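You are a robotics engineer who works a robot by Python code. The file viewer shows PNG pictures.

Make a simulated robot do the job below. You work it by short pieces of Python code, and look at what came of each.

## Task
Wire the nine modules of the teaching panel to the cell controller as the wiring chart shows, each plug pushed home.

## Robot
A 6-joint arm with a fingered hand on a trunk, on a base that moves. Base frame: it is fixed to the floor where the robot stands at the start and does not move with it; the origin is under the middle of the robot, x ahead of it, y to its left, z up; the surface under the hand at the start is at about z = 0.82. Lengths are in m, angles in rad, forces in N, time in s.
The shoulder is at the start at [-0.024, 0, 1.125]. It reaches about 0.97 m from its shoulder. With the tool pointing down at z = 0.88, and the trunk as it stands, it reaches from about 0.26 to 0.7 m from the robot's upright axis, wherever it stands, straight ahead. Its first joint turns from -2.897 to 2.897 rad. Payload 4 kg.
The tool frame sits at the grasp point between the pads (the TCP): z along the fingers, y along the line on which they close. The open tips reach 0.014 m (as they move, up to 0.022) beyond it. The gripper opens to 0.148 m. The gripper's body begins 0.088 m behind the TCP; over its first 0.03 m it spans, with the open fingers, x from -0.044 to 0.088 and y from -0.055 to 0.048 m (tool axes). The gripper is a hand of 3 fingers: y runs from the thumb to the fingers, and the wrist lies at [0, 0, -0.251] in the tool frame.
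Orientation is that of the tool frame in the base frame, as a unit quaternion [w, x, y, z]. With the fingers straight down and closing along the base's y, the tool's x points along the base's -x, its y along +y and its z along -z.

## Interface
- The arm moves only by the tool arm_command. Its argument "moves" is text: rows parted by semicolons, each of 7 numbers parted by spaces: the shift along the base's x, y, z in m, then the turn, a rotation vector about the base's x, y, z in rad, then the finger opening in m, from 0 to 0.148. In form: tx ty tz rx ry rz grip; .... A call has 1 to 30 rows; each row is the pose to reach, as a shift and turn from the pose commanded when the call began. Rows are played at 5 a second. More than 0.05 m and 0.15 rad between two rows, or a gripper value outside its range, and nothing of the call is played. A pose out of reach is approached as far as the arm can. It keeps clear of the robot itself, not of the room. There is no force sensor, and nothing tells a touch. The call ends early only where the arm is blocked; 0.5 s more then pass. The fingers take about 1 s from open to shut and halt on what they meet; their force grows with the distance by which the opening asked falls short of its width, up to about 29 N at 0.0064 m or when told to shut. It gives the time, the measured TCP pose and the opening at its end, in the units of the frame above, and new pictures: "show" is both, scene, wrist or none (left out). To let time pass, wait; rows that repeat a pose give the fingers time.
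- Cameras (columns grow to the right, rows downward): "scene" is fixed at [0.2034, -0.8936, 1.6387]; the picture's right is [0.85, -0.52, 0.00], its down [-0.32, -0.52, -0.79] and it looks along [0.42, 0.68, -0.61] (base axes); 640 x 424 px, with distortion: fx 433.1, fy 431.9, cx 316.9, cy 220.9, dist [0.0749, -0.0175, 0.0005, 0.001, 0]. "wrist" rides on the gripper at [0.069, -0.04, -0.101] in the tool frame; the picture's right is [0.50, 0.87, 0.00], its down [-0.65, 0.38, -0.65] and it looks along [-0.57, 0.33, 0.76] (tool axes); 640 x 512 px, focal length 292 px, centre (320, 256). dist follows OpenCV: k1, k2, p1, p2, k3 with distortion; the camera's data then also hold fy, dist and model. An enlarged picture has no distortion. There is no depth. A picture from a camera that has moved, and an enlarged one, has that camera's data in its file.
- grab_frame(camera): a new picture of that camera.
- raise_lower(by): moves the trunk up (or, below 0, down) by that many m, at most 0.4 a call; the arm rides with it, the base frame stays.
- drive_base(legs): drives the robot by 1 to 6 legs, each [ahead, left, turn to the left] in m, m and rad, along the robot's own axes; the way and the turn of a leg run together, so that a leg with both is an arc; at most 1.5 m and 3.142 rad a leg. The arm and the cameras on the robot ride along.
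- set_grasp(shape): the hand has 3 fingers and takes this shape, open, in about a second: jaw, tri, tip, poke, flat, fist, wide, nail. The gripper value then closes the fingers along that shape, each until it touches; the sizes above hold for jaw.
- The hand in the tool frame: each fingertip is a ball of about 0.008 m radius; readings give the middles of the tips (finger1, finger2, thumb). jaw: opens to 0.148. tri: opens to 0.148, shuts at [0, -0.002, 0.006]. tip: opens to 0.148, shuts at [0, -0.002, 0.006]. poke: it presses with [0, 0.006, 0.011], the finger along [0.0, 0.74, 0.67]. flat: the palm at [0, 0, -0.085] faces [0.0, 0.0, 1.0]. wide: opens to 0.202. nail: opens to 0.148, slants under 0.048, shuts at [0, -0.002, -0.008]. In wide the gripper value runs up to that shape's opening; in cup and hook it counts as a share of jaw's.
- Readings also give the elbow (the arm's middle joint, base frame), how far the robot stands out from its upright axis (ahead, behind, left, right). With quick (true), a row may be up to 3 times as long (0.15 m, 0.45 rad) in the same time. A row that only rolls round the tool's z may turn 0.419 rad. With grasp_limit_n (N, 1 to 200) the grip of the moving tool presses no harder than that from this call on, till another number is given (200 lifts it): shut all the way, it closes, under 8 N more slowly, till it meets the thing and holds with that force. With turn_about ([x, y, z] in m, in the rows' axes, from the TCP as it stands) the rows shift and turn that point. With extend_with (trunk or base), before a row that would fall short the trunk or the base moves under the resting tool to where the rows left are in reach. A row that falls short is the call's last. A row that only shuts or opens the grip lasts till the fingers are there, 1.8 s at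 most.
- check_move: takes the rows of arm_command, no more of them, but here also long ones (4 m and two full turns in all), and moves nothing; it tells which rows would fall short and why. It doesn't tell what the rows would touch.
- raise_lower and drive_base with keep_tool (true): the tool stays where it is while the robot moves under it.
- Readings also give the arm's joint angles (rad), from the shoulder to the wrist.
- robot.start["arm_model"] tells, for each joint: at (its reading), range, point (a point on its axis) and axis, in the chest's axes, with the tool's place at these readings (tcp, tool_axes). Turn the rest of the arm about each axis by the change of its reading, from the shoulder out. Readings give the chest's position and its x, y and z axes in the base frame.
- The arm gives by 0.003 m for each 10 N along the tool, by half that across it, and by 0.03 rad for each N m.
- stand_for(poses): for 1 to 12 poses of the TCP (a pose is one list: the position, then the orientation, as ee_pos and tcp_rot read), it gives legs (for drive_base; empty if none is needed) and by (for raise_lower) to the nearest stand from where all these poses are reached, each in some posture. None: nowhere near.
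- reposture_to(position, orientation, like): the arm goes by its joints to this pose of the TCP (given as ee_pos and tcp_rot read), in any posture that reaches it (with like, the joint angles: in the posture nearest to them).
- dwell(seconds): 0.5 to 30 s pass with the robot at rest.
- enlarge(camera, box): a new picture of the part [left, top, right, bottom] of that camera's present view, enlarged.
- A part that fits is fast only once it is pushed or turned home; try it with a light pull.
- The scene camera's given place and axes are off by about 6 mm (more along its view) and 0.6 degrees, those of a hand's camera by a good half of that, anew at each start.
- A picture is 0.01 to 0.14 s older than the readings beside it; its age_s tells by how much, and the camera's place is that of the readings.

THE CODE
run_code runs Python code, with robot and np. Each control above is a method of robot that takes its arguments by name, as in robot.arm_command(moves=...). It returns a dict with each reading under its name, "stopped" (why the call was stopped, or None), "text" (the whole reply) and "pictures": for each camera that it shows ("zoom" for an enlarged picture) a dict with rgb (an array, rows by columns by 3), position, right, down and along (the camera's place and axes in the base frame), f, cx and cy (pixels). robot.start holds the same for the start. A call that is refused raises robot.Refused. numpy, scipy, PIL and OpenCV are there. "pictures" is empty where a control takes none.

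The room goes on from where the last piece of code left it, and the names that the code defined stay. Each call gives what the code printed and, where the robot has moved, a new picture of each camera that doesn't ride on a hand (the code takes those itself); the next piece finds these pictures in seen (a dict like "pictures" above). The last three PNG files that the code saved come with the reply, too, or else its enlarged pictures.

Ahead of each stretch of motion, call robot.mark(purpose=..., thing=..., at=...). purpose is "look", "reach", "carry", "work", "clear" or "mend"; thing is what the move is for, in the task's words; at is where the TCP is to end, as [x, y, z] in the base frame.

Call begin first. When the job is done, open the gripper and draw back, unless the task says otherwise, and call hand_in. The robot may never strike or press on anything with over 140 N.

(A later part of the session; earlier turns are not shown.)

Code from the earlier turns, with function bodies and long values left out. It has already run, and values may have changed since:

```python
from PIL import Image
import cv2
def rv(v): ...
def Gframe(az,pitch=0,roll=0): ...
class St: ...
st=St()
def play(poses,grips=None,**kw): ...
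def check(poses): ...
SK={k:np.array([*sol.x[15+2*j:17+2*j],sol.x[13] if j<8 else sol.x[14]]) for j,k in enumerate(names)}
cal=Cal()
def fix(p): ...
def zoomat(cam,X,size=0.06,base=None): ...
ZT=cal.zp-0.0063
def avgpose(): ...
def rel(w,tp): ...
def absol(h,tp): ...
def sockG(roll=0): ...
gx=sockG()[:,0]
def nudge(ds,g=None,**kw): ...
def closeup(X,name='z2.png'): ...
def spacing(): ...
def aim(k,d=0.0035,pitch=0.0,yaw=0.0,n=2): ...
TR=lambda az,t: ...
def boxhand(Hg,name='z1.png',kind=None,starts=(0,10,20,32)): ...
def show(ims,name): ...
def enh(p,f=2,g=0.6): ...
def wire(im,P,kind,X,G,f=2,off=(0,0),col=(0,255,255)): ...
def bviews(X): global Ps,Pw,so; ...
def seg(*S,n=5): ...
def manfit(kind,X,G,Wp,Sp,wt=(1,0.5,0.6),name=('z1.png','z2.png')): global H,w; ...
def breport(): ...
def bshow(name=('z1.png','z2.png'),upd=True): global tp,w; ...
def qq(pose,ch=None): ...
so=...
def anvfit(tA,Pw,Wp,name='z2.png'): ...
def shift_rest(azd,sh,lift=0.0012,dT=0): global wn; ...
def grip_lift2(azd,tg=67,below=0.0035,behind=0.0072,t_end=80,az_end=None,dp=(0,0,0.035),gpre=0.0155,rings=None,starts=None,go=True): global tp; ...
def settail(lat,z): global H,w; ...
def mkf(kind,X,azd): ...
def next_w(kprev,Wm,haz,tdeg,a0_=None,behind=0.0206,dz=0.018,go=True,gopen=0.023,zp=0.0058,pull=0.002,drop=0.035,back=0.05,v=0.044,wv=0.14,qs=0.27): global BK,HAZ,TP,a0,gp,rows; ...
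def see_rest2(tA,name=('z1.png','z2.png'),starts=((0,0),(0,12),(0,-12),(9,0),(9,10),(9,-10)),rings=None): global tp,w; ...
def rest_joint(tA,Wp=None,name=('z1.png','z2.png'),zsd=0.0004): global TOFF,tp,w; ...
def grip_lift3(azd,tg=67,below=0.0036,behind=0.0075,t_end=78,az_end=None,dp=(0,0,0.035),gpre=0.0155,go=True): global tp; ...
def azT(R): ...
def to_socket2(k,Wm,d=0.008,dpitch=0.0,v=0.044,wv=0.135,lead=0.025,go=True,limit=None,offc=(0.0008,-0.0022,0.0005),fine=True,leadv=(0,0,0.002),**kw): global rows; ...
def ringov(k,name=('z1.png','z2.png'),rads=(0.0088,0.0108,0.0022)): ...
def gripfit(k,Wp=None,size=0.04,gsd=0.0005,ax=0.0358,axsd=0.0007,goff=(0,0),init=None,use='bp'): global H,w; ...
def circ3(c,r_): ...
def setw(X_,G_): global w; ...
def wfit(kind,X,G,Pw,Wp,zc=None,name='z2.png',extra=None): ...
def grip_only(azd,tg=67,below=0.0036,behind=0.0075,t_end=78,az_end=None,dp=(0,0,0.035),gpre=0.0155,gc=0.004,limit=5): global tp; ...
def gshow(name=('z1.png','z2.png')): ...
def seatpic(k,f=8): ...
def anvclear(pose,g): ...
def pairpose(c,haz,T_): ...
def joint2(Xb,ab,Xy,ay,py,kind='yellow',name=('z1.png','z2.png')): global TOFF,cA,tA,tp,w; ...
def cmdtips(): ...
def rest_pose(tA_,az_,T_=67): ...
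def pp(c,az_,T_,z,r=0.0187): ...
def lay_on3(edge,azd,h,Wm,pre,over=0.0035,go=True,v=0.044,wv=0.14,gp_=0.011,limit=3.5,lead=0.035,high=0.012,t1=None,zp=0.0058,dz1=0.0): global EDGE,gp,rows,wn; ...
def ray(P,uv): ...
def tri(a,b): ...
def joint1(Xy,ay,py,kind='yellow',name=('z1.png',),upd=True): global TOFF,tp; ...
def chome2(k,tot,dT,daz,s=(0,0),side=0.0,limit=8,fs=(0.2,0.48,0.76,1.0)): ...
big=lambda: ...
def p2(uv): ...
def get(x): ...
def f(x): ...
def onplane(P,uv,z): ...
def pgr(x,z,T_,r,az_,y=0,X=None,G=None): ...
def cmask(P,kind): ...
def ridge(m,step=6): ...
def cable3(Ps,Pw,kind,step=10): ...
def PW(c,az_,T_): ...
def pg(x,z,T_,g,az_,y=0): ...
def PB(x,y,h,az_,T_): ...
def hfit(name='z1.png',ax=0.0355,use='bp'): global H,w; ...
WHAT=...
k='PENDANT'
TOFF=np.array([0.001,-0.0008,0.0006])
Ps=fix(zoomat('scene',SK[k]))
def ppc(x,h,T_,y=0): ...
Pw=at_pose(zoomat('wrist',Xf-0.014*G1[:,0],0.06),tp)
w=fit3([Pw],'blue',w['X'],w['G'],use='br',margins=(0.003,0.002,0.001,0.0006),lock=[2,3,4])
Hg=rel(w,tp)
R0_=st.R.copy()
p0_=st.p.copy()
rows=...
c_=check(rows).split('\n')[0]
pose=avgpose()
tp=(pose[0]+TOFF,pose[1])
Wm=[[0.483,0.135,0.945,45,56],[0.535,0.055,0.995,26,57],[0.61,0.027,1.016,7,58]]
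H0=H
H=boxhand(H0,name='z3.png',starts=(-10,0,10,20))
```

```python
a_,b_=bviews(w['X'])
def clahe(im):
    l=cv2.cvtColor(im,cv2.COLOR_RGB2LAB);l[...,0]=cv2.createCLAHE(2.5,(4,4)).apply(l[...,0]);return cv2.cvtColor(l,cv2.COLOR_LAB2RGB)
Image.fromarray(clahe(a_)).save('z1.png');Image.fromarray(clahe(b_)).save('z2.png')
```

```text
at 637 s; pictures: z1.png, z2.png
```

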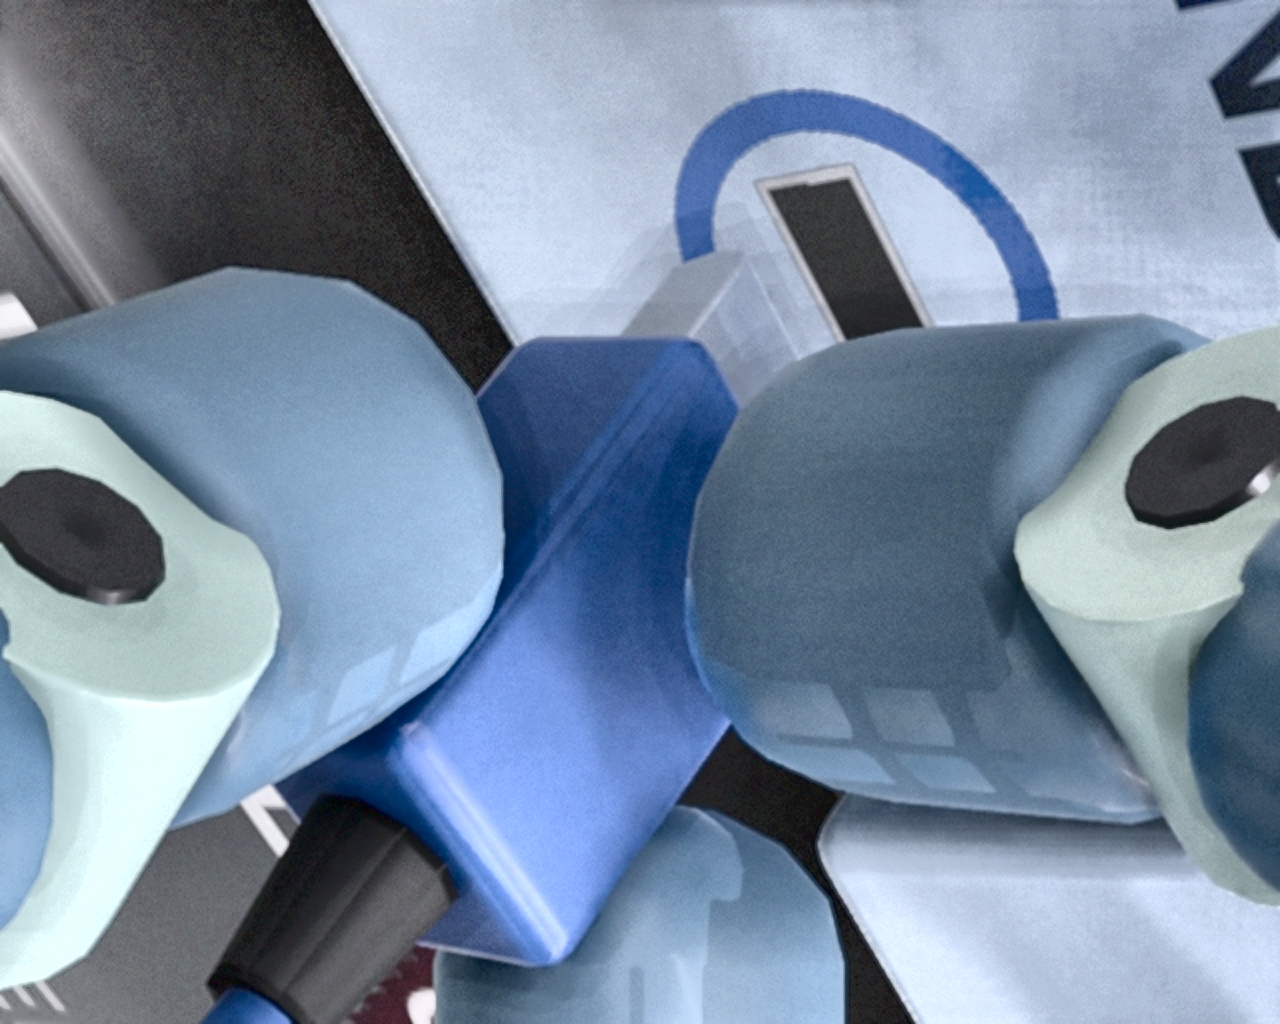

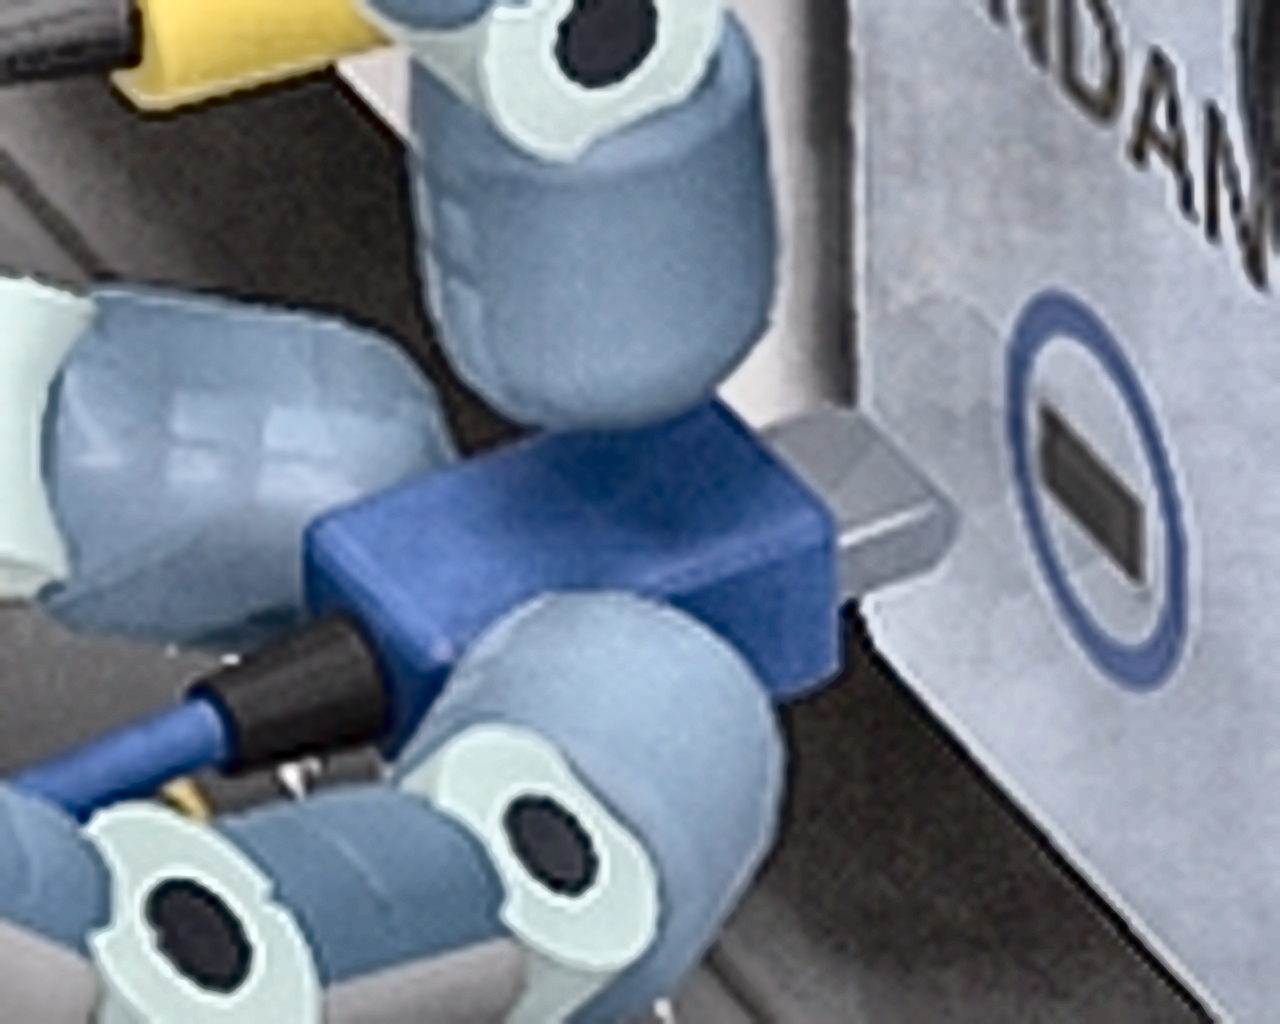

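```python
A=np.array
Wp=[A([(478,394),(495,372),(510,353),(545,338),(600,338),(660,338),(715,364),(727,386),(737,404),(724,732),(690,777),(660,820),(620,878),(590,921),(430,945),(480,955),(520,963),(278,790),(292,812)],float),A([(627,330),(650,300),(672,272),(700,257),(725,251),(760,278),(780,313),(795,343)],float),A([(302,820),(262,886),(225,950),(435,915),(390,962),(345,1005)],float)]
Sp=[A([(340,507),(400,483),(470,457),(540,431),(730,410),(780,462),(815,500),(836,560),(837,610),(838,650),(795,697),(820,686),(305,560),(305,595)],float),A([(775,425),(805,414),(875,425),(910,462),(940,492),(870,592),(905,580),(930,568)],float),A([(220,672),(270,648),(320,622),(250,768),(310,755),(365,743)],float)]
manfit('blue',*absol(H0,tp),Wp,Sp)
```

```text
res 0.09 max 0.41 sd [0.11 0.13 0.15] [1.9 0.5 0.5]
tips rel plug mm [[-16.4, 2.6, 18.8], [-20.3, -13.9, 4.7], [-22.3, 15.7, 2.7]]
TIP [-10.9    3.38   1.93] tail [-51.2   0.7  -0. ] front gap 19.57 roll,pitch(down+),yaw [ 4.8 -2.6  3.9]
at 637 s; pictures: z1.png
```

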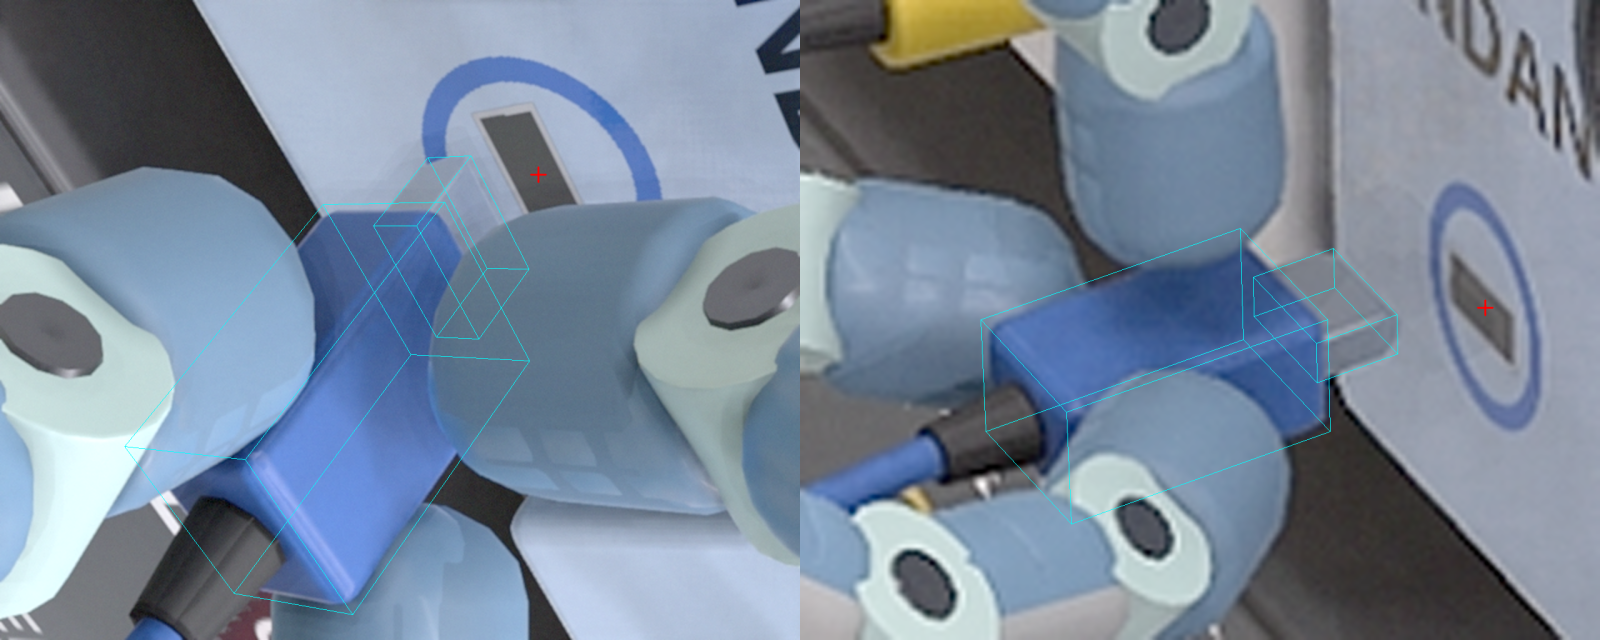

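```python
w['G']=w['G']@rv([-np.radians(0.8),0,0]);H=rel(w,tp)
aim(k,0.0027,pitch=0.0,yaw=0.0,n=3);bshow(name=('z1.png','z2.png'))
a_,b_=bviews(w['X']);Image.fromarray(wire(clahe(a_),Pw,'blue',w['X'],w['G'])).save('z1.png');Image.fromarray(wire(clahe(b_),Ps,'blue',w['X'],w['G'],8,so)).save('z2.png')
```

```text
t 637.7 stopped: None pos [0.7038 0.0191 1.0188] err mm [0.1 0.6 0.8] deg [ 0.06 -0.01  0.48] gap 0.0185 q [6, 25, 0, 112, -5, -21, 60]
[[0.0096, 0.0058, 0.0046], [-0.0152, 0.0084, 0.0062], [0.0008, -0.0166, 0.0055]]
true [0.7046 0.0182 1.0194] true-cmd mm [ 0.93 -0.32  1.4 ] [-0.16  0.04  0.36] 6
tips rel plug mm [[-12.0, 2.0, 19.8], [-21.4, -14.0, 3.1], [-22.3, 15.7, 2.9]]
TIP [-2.55 -1.18  0.63] tail [-43.   -1.2   0.6] front gap 11.25 roll,pitch(down+),yaw [-0.  -0.   0.1]
axial true-cmd 0.96
at 638 s; pictures: scene, z1.png, z2.png
```

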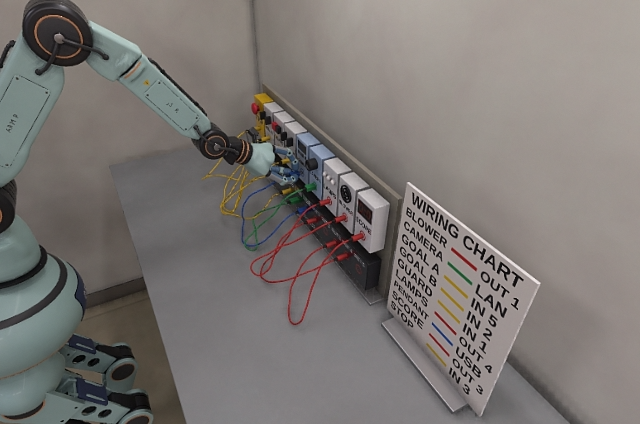

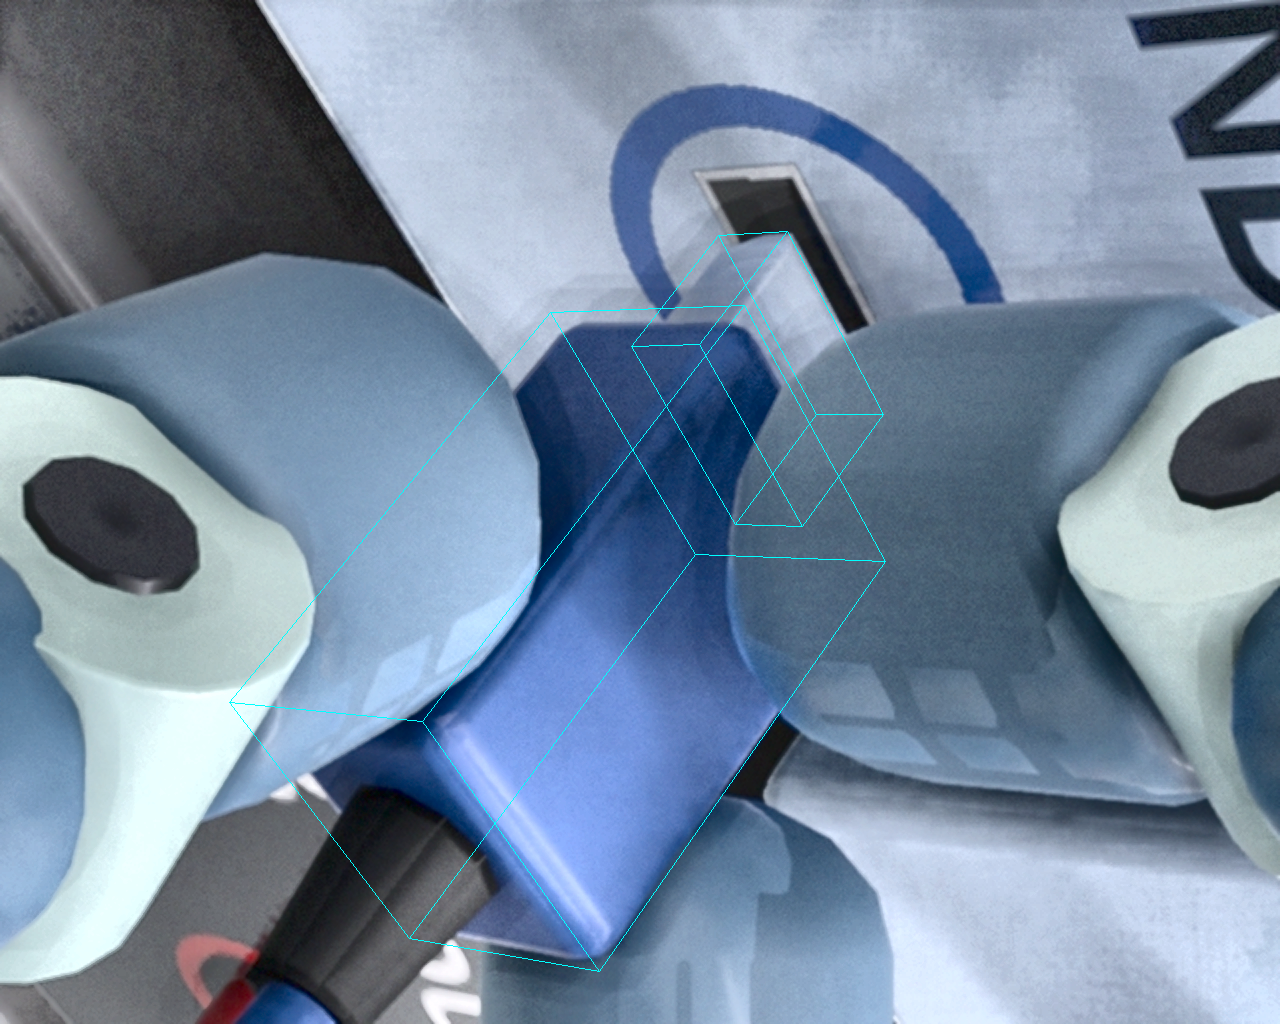

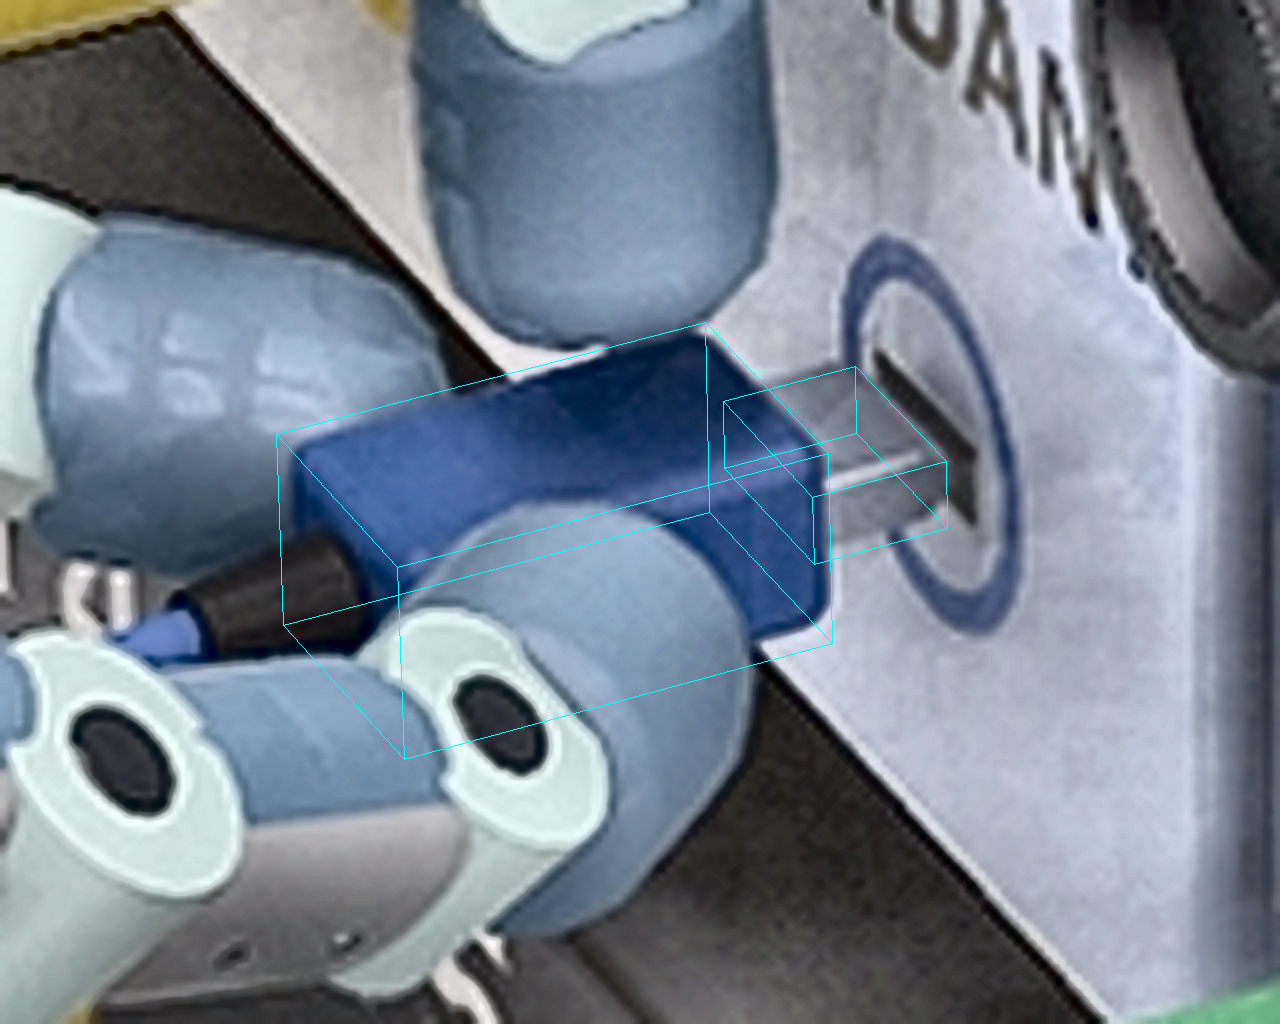

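```python
G=sockG();setw(w['X']+G@np.array([0.0001,-0.00015,0.0002]),w['G']);H=rel(w,tp);FREE=(tp[0]-st.p)@G[:,0]*1000
robot.mark(purpose='work',thing=WHAT+': push into PENDANT',at=[float(x) for x in st.p+0.0115*gx])
nudge([[1.2,1.3,-0.9]]);print(st.r['fingertips'])
def bs():
    bshow();a_,b_=bviews(w['X']);Image.fromarray(wire(clahe(a_),Pw,'blue',w['X'],w['G'])).save('z1.png');Image.fromarray(wire(clahe(b_),Ps,'blue',w['X'],w['G'],8,so)).save('z2.png')
bs()
```

```text
t 638.2 stopped: None pos [0.7047 0.0187 1.0174] err mm [-0.3 -1.   0.3] deg [ 0.11 -0.03  0.38] gap 0.0186 q [6, 25, 0, 112, -4, -21, 60]
[[0.0096, 0.0058, 0.0046], [-0.0152, 0.0084, 0.0062], [0.0008, -0.0166, 0.0055]]
true [0.7058 0.0197 1.0186] true-cmd mm [ 0.77 -0.07  1.48] [-0.13  0.05  0.25] 6
tips rel plug mm [[-12.1, 2.2, 19.6], [-21.5, -13.9, 2.9], [-22.4, 15.8, 2.7]]
TIP [-1.44  0.15 -0.  ] tail [-41.8   0.2  -0. ] front gap 10.14 roll,pitch(down+),yaw [-0. -0. -0.]
axial true-cmd 0.78
at 638 s; pictures: scene, z1.png, z2.png
```

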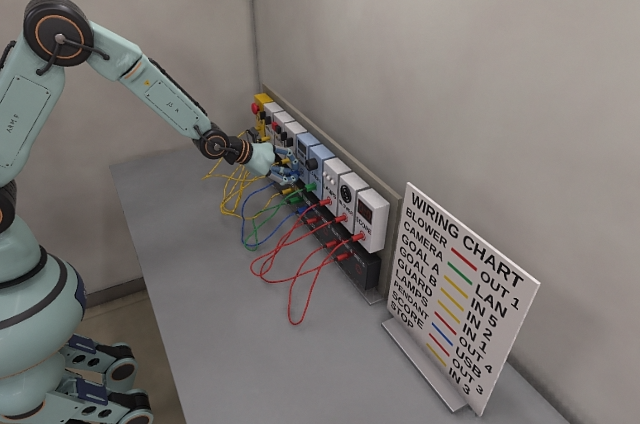

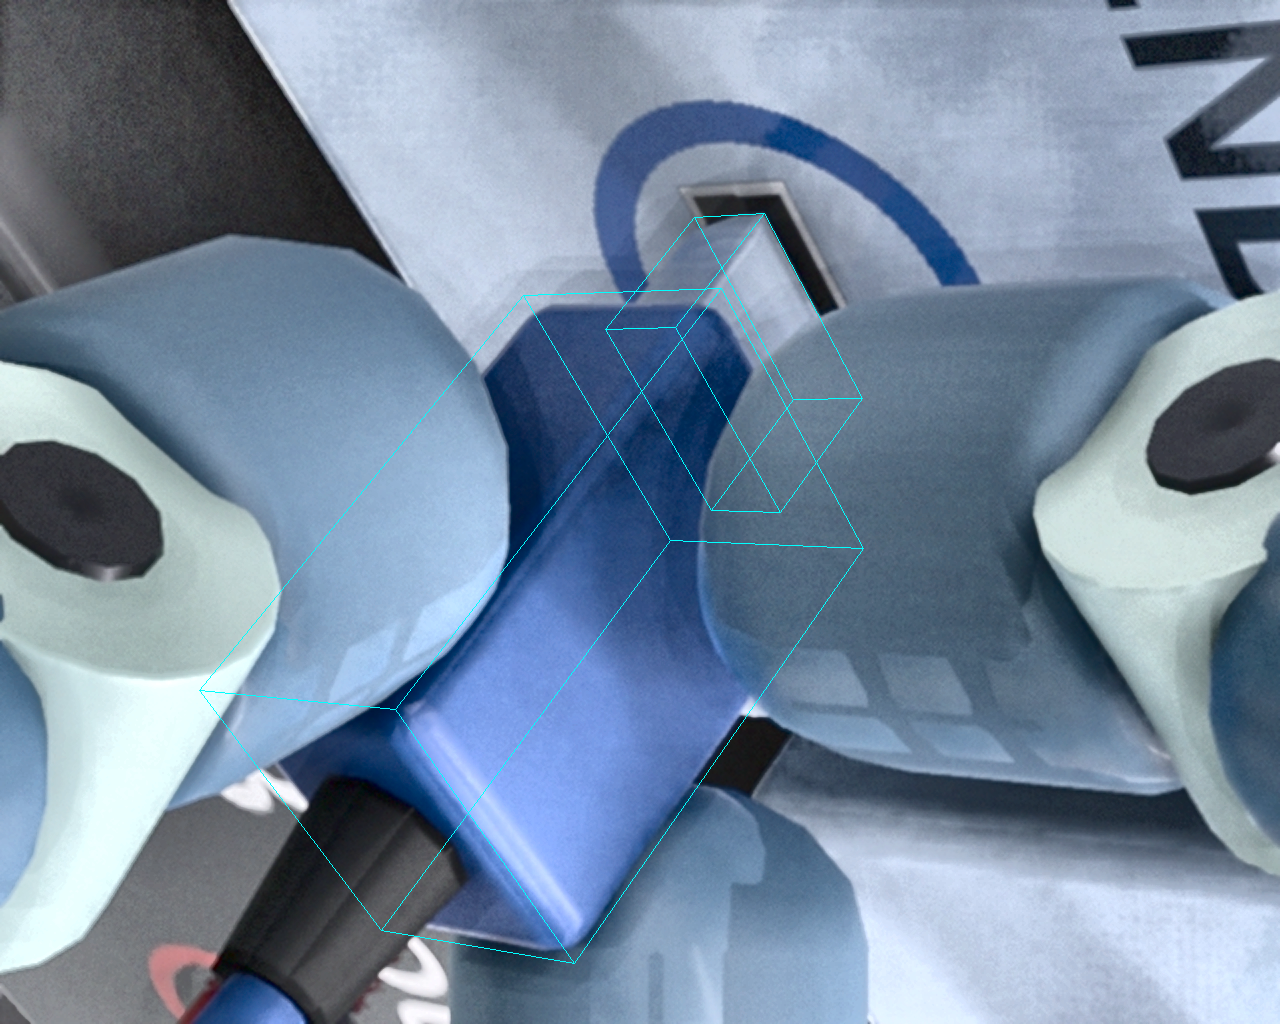

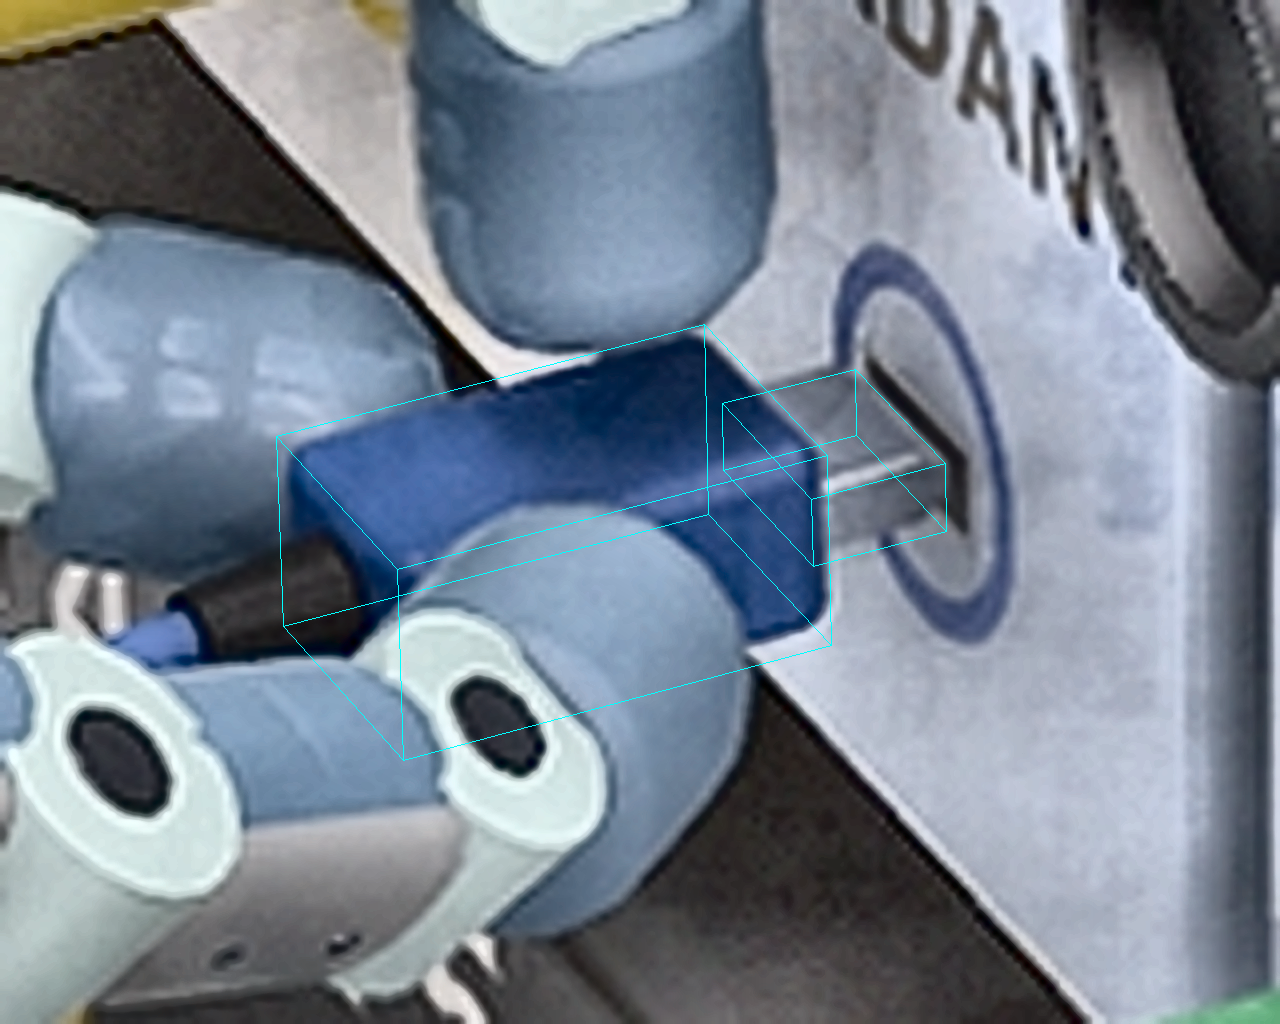

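```python
FREE=0.8;nudge([[1.8,-0.1,-0.1],[4.0,-0.1,-0.15],[6.2,-0.1,-0.3]]);print(st.r['fingertips']);bs()
```

```text
t 639.3 stopped: None pos [0.7091 0.0194 1.0159] err mm [-2.1  0.2 -0.9] deg [-0.03  0.19  0.27] gap 0.0188 q [6, 26, 0, 111, -4, -20, 60]
[[0.009, 0.005, 0.0029], [-0.0137, 0.0088, 0.0062], [0.0008, -0.0166, 0.0055]]
true [0.7103 0.0191 1.018 ] true-cmd mm [-0.87 -0.06  1.24] [-0.12  0.17  0.24] 6
tips rel plug mm [[-14.0, 2.5, 19.8], [-20.7, -13.4, 4.2], [-22.4, 15.8, 2.7]]
TIP [ 3.09 -0.06 -0.6 ] tail [-37.3  -0.   -0.5] front gap 5.61 roll,pitch(down+),yaw [-0.   0.1 -0. ]
axial true-cmd -0.87
at 639 s; pictures: scene, z1.png, z2.png
```

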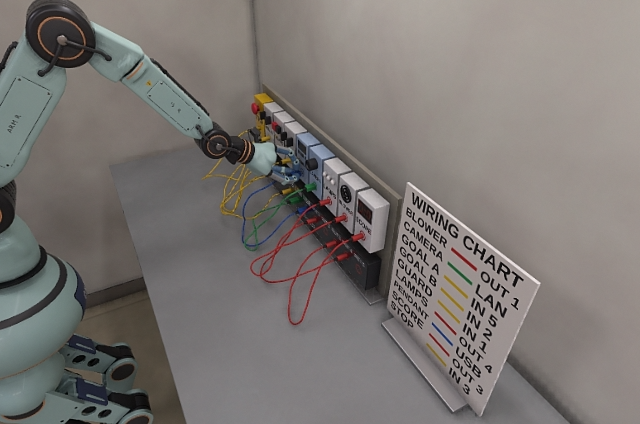

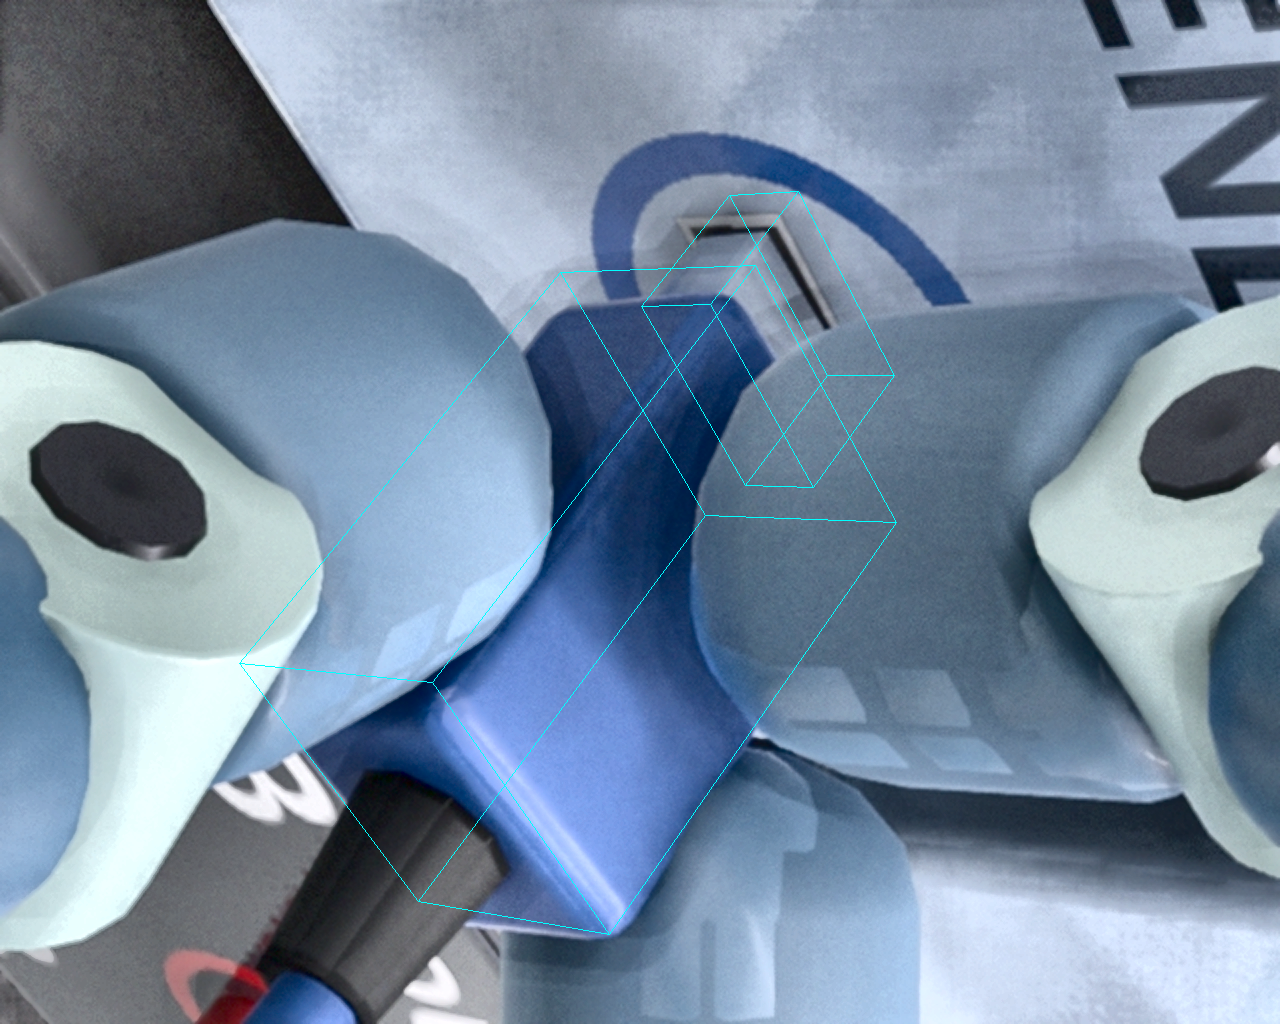

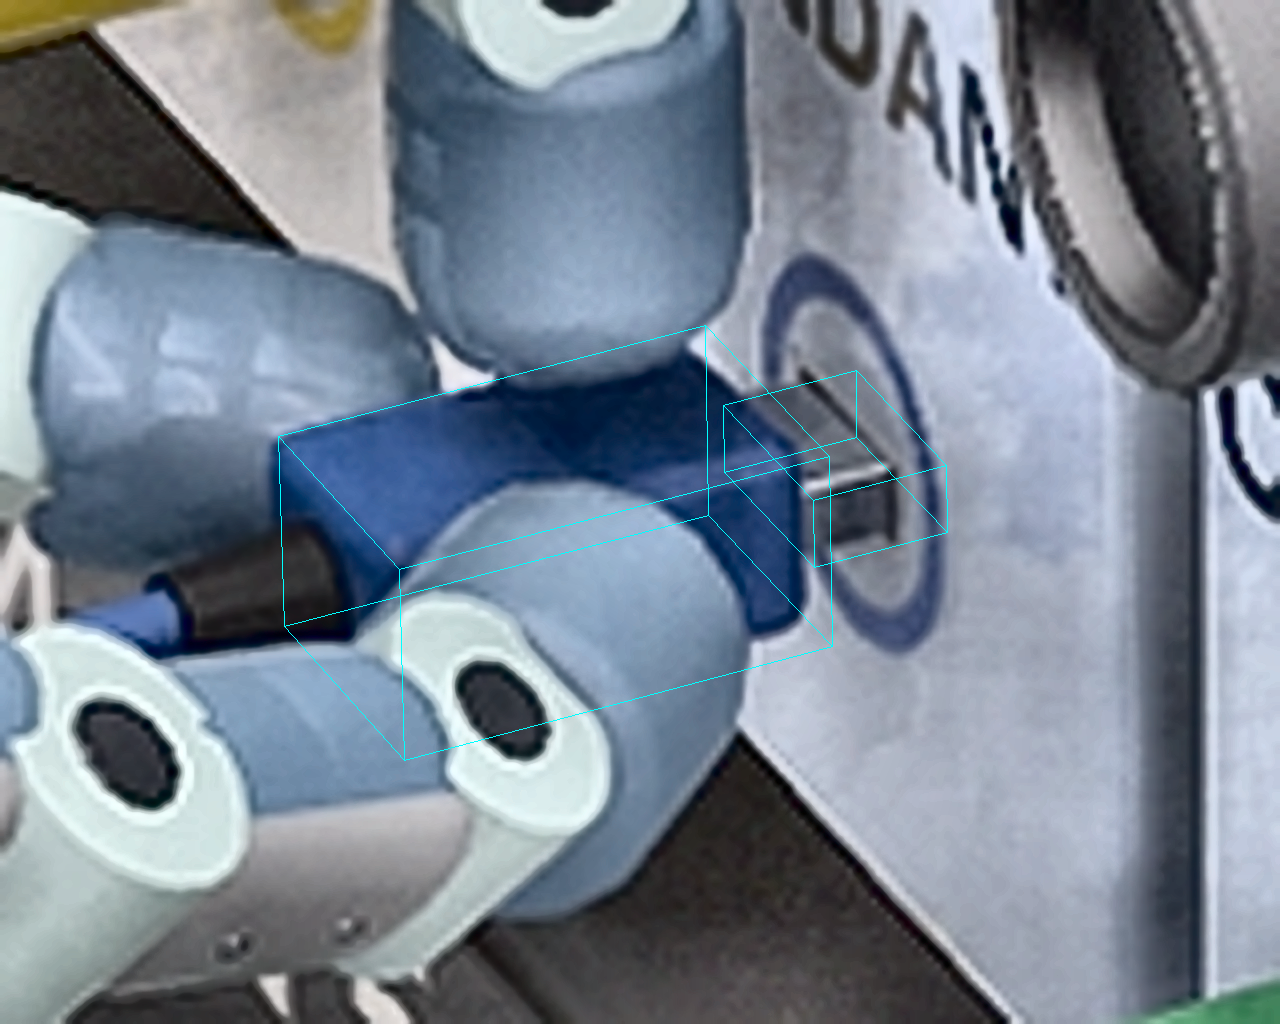

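```python
Wp=[A([(527,353),(545,327),(575,306),(640,299),(700,296),(745,318),(760,342),(772,360),(752,738),(720,785),(680,843),(640,905),(480,926),(540,934),(580,938),(310,755),(330,787)],float),A([],float).reshape(0,2),A([(365,778),(320,855),(275,935),(495,895),(440,950),(395,1000)],float)]
Sp=[A([(310,425),(400,405),(470,390),(700,358),(745,402),(785,442),(802,500),(803,560),(803,600),(765,634),(785,627),(271,470),(272,510)],float),A([(820,560),(860,549)],float),A([(180,570),(240,545),(300,522),(200,645),(270,640),(330,638)],float)]
manfit('blue',w['X'],w['G'],Wp,Sp)
a_,b_=bviews(w['X']);Image.fromarray(clahe(a_)).save('z2.png');Image.fromarray(clahe(b_)).save('z3.png')
```

```text
res 0.10 max 0.74 sd [0.12 0.24 0.24] [2.  0.7 0.7]
tips rel plug mm [[-13.4, 1.5, 19.0], [-19.6, -13.3, 2.1], [-21.1, 15.9, 2.5]]
TIP [ 1.76 -0.22 -0.5 ] tail [-38.6  -0.3   1.1] front gap 6.93 roll,pitch(down+),yaw [-3.8  2.2  0.2]
at 639 s; pictures: z1.png, z2.png, z3.png
```

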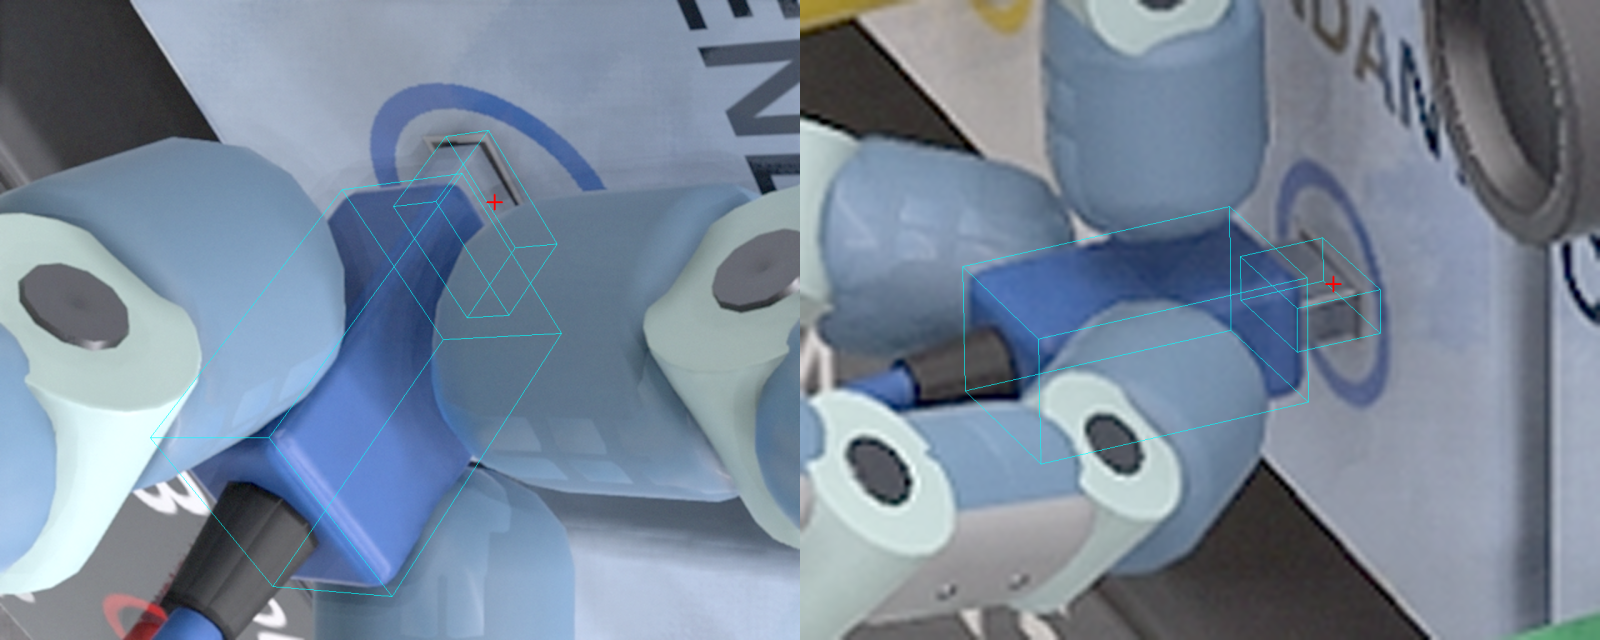

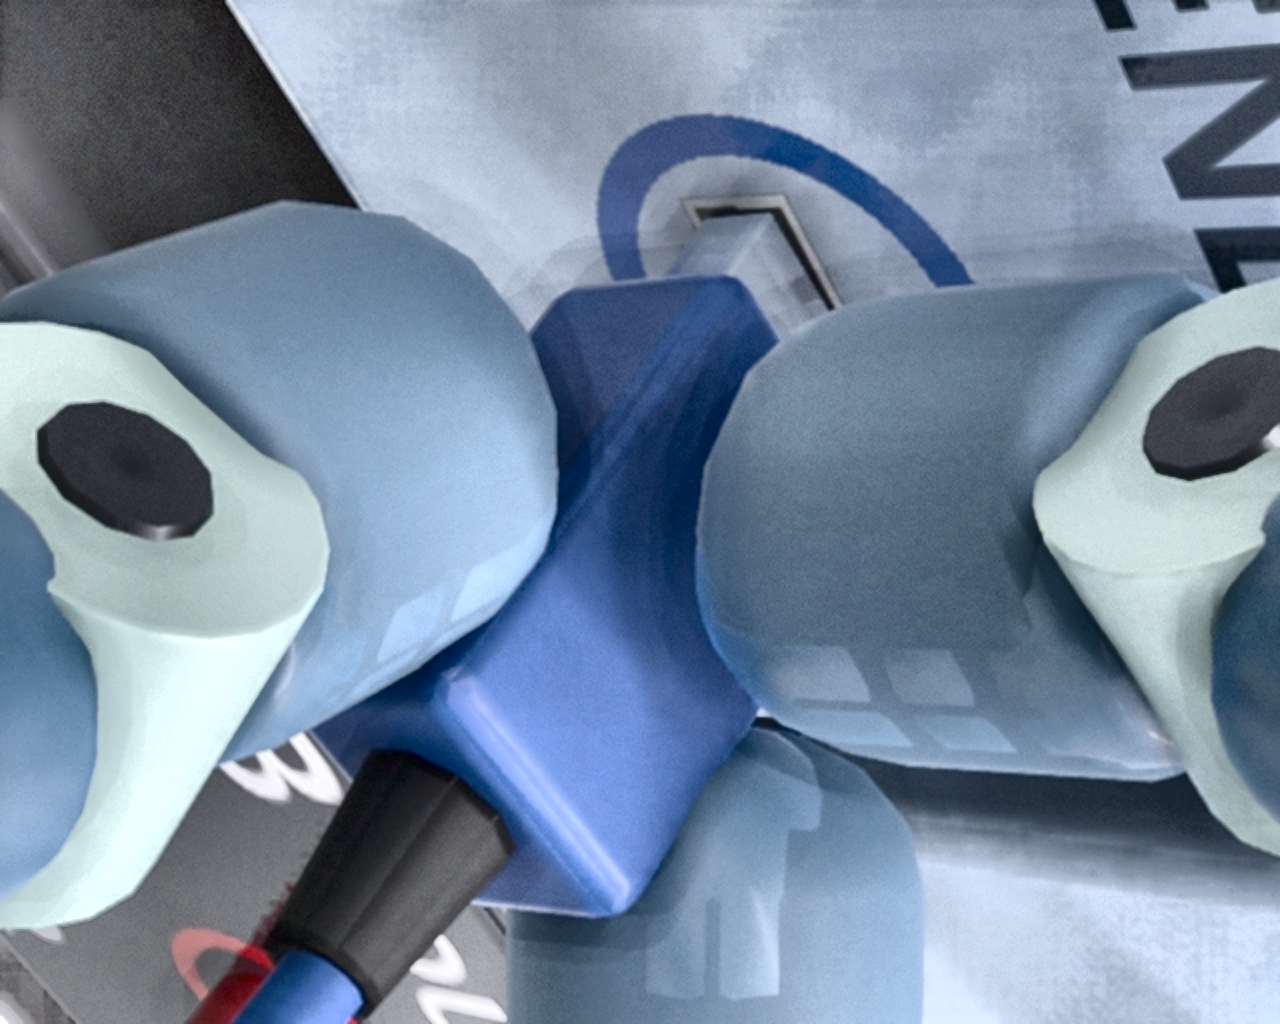

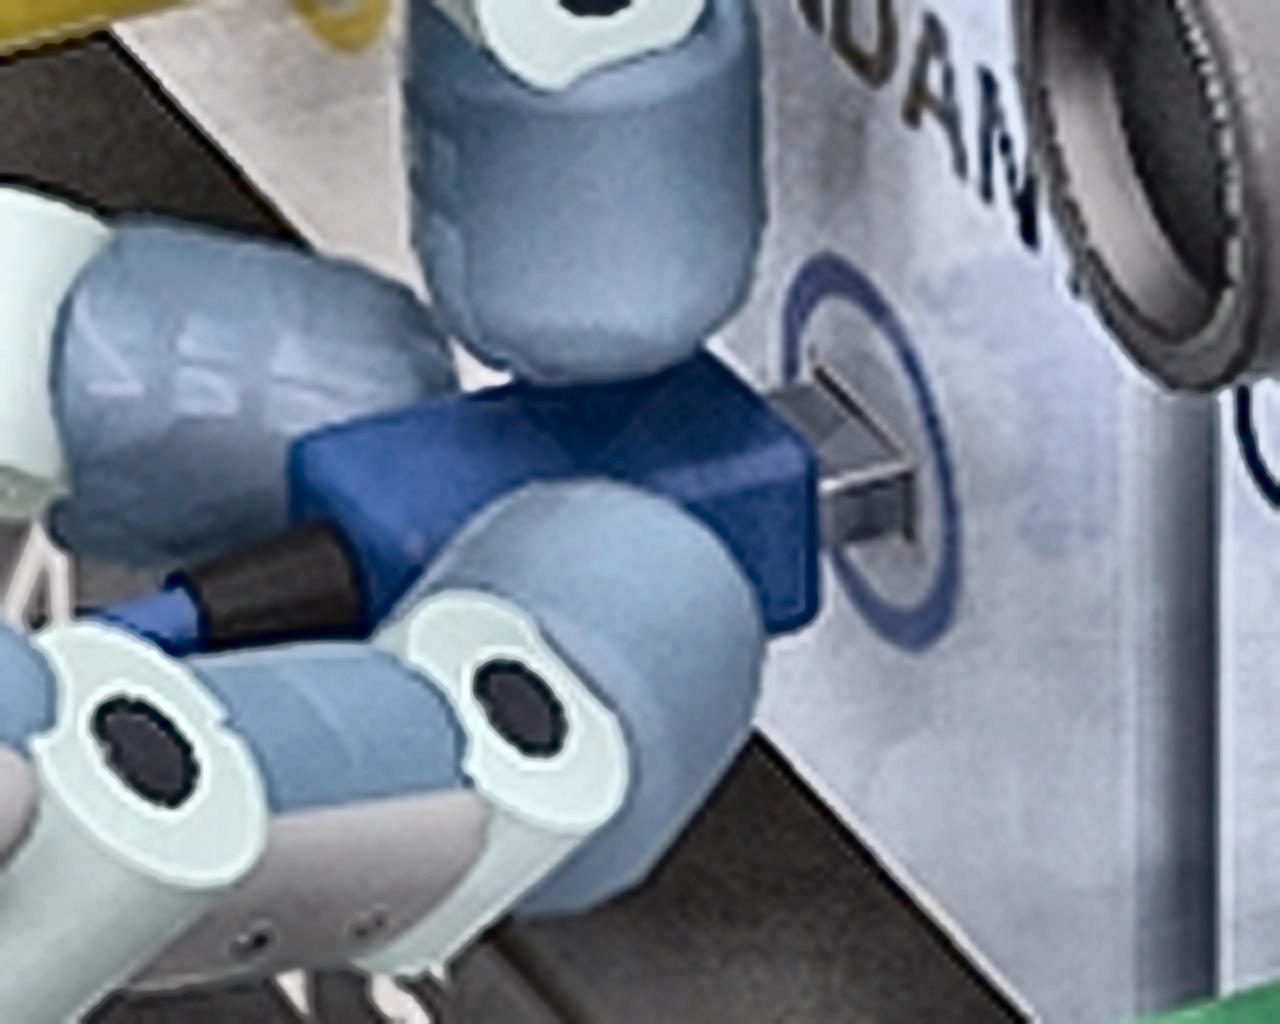

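```python
def push(steps,limit=None,g=None):
    G=sockG();p0_,R0_=st.p.copy(),st.R.copy();O=SK[k]-(tp[0]-st.p);out=[]
    for dx,dy,dz,ro in steps:
        R_=rv(G[:,0]*np.radians(ro));out.append((O+R_@(p0_-O)+G@np.array([dx,dy,dz])*0.001,R_@R0_))
    r=play(out,None if g is None else [g]*len(out),**({'grasp_limit_n':limit} if limit else {}));print(r['fingertips'],'spacing %.1f'%spacing())
push([(0.8,0.1,-0.7,1.5),(3.0,0.2,-1.2,2.6),(5.5,0.2,-1.6,2.8),(7.5,0.2,-1.9,2.8)],limit=14,g=0.009)
setw(w['X'],Gframe(cal.az));H=rel(w,tp);bs()
```

```text
t 640.5 stopped: None pos [0.7137 0.0187 1.0168] err mm [-4.9  0.5  1.9] deg [0.09 0.47 0.3 ] gap 0.0187 q [7, 27, 0, 109, -12, -19, 69]
[[0.0031, 0.0014, -0.0014], [-0.0131, 0.009, 0.0051], [0.0003, -0.0153, 0.0039]] spacing 27.8
true [0.7141 0.0183 1.0178] true-cmd mm [-4.48  0.11  2.85] [0.01 0.47 0.21] 5
tips rel plug mm [[-20.1, 2.4, 16.1], [-20.0, -13.0, 4.9], [-22.3, 14.6, 3.5]]
TIP [ 5.59 -0.12 -0.64] tail [-34.8  -0.1  -0.4] front gap 3.11 roll,pitch(down+),yaw [ 2.9  0.3 -0. ]
axial true-cmd -4.48
at 640 s; pictures: scene, z1.png, z2.png
```

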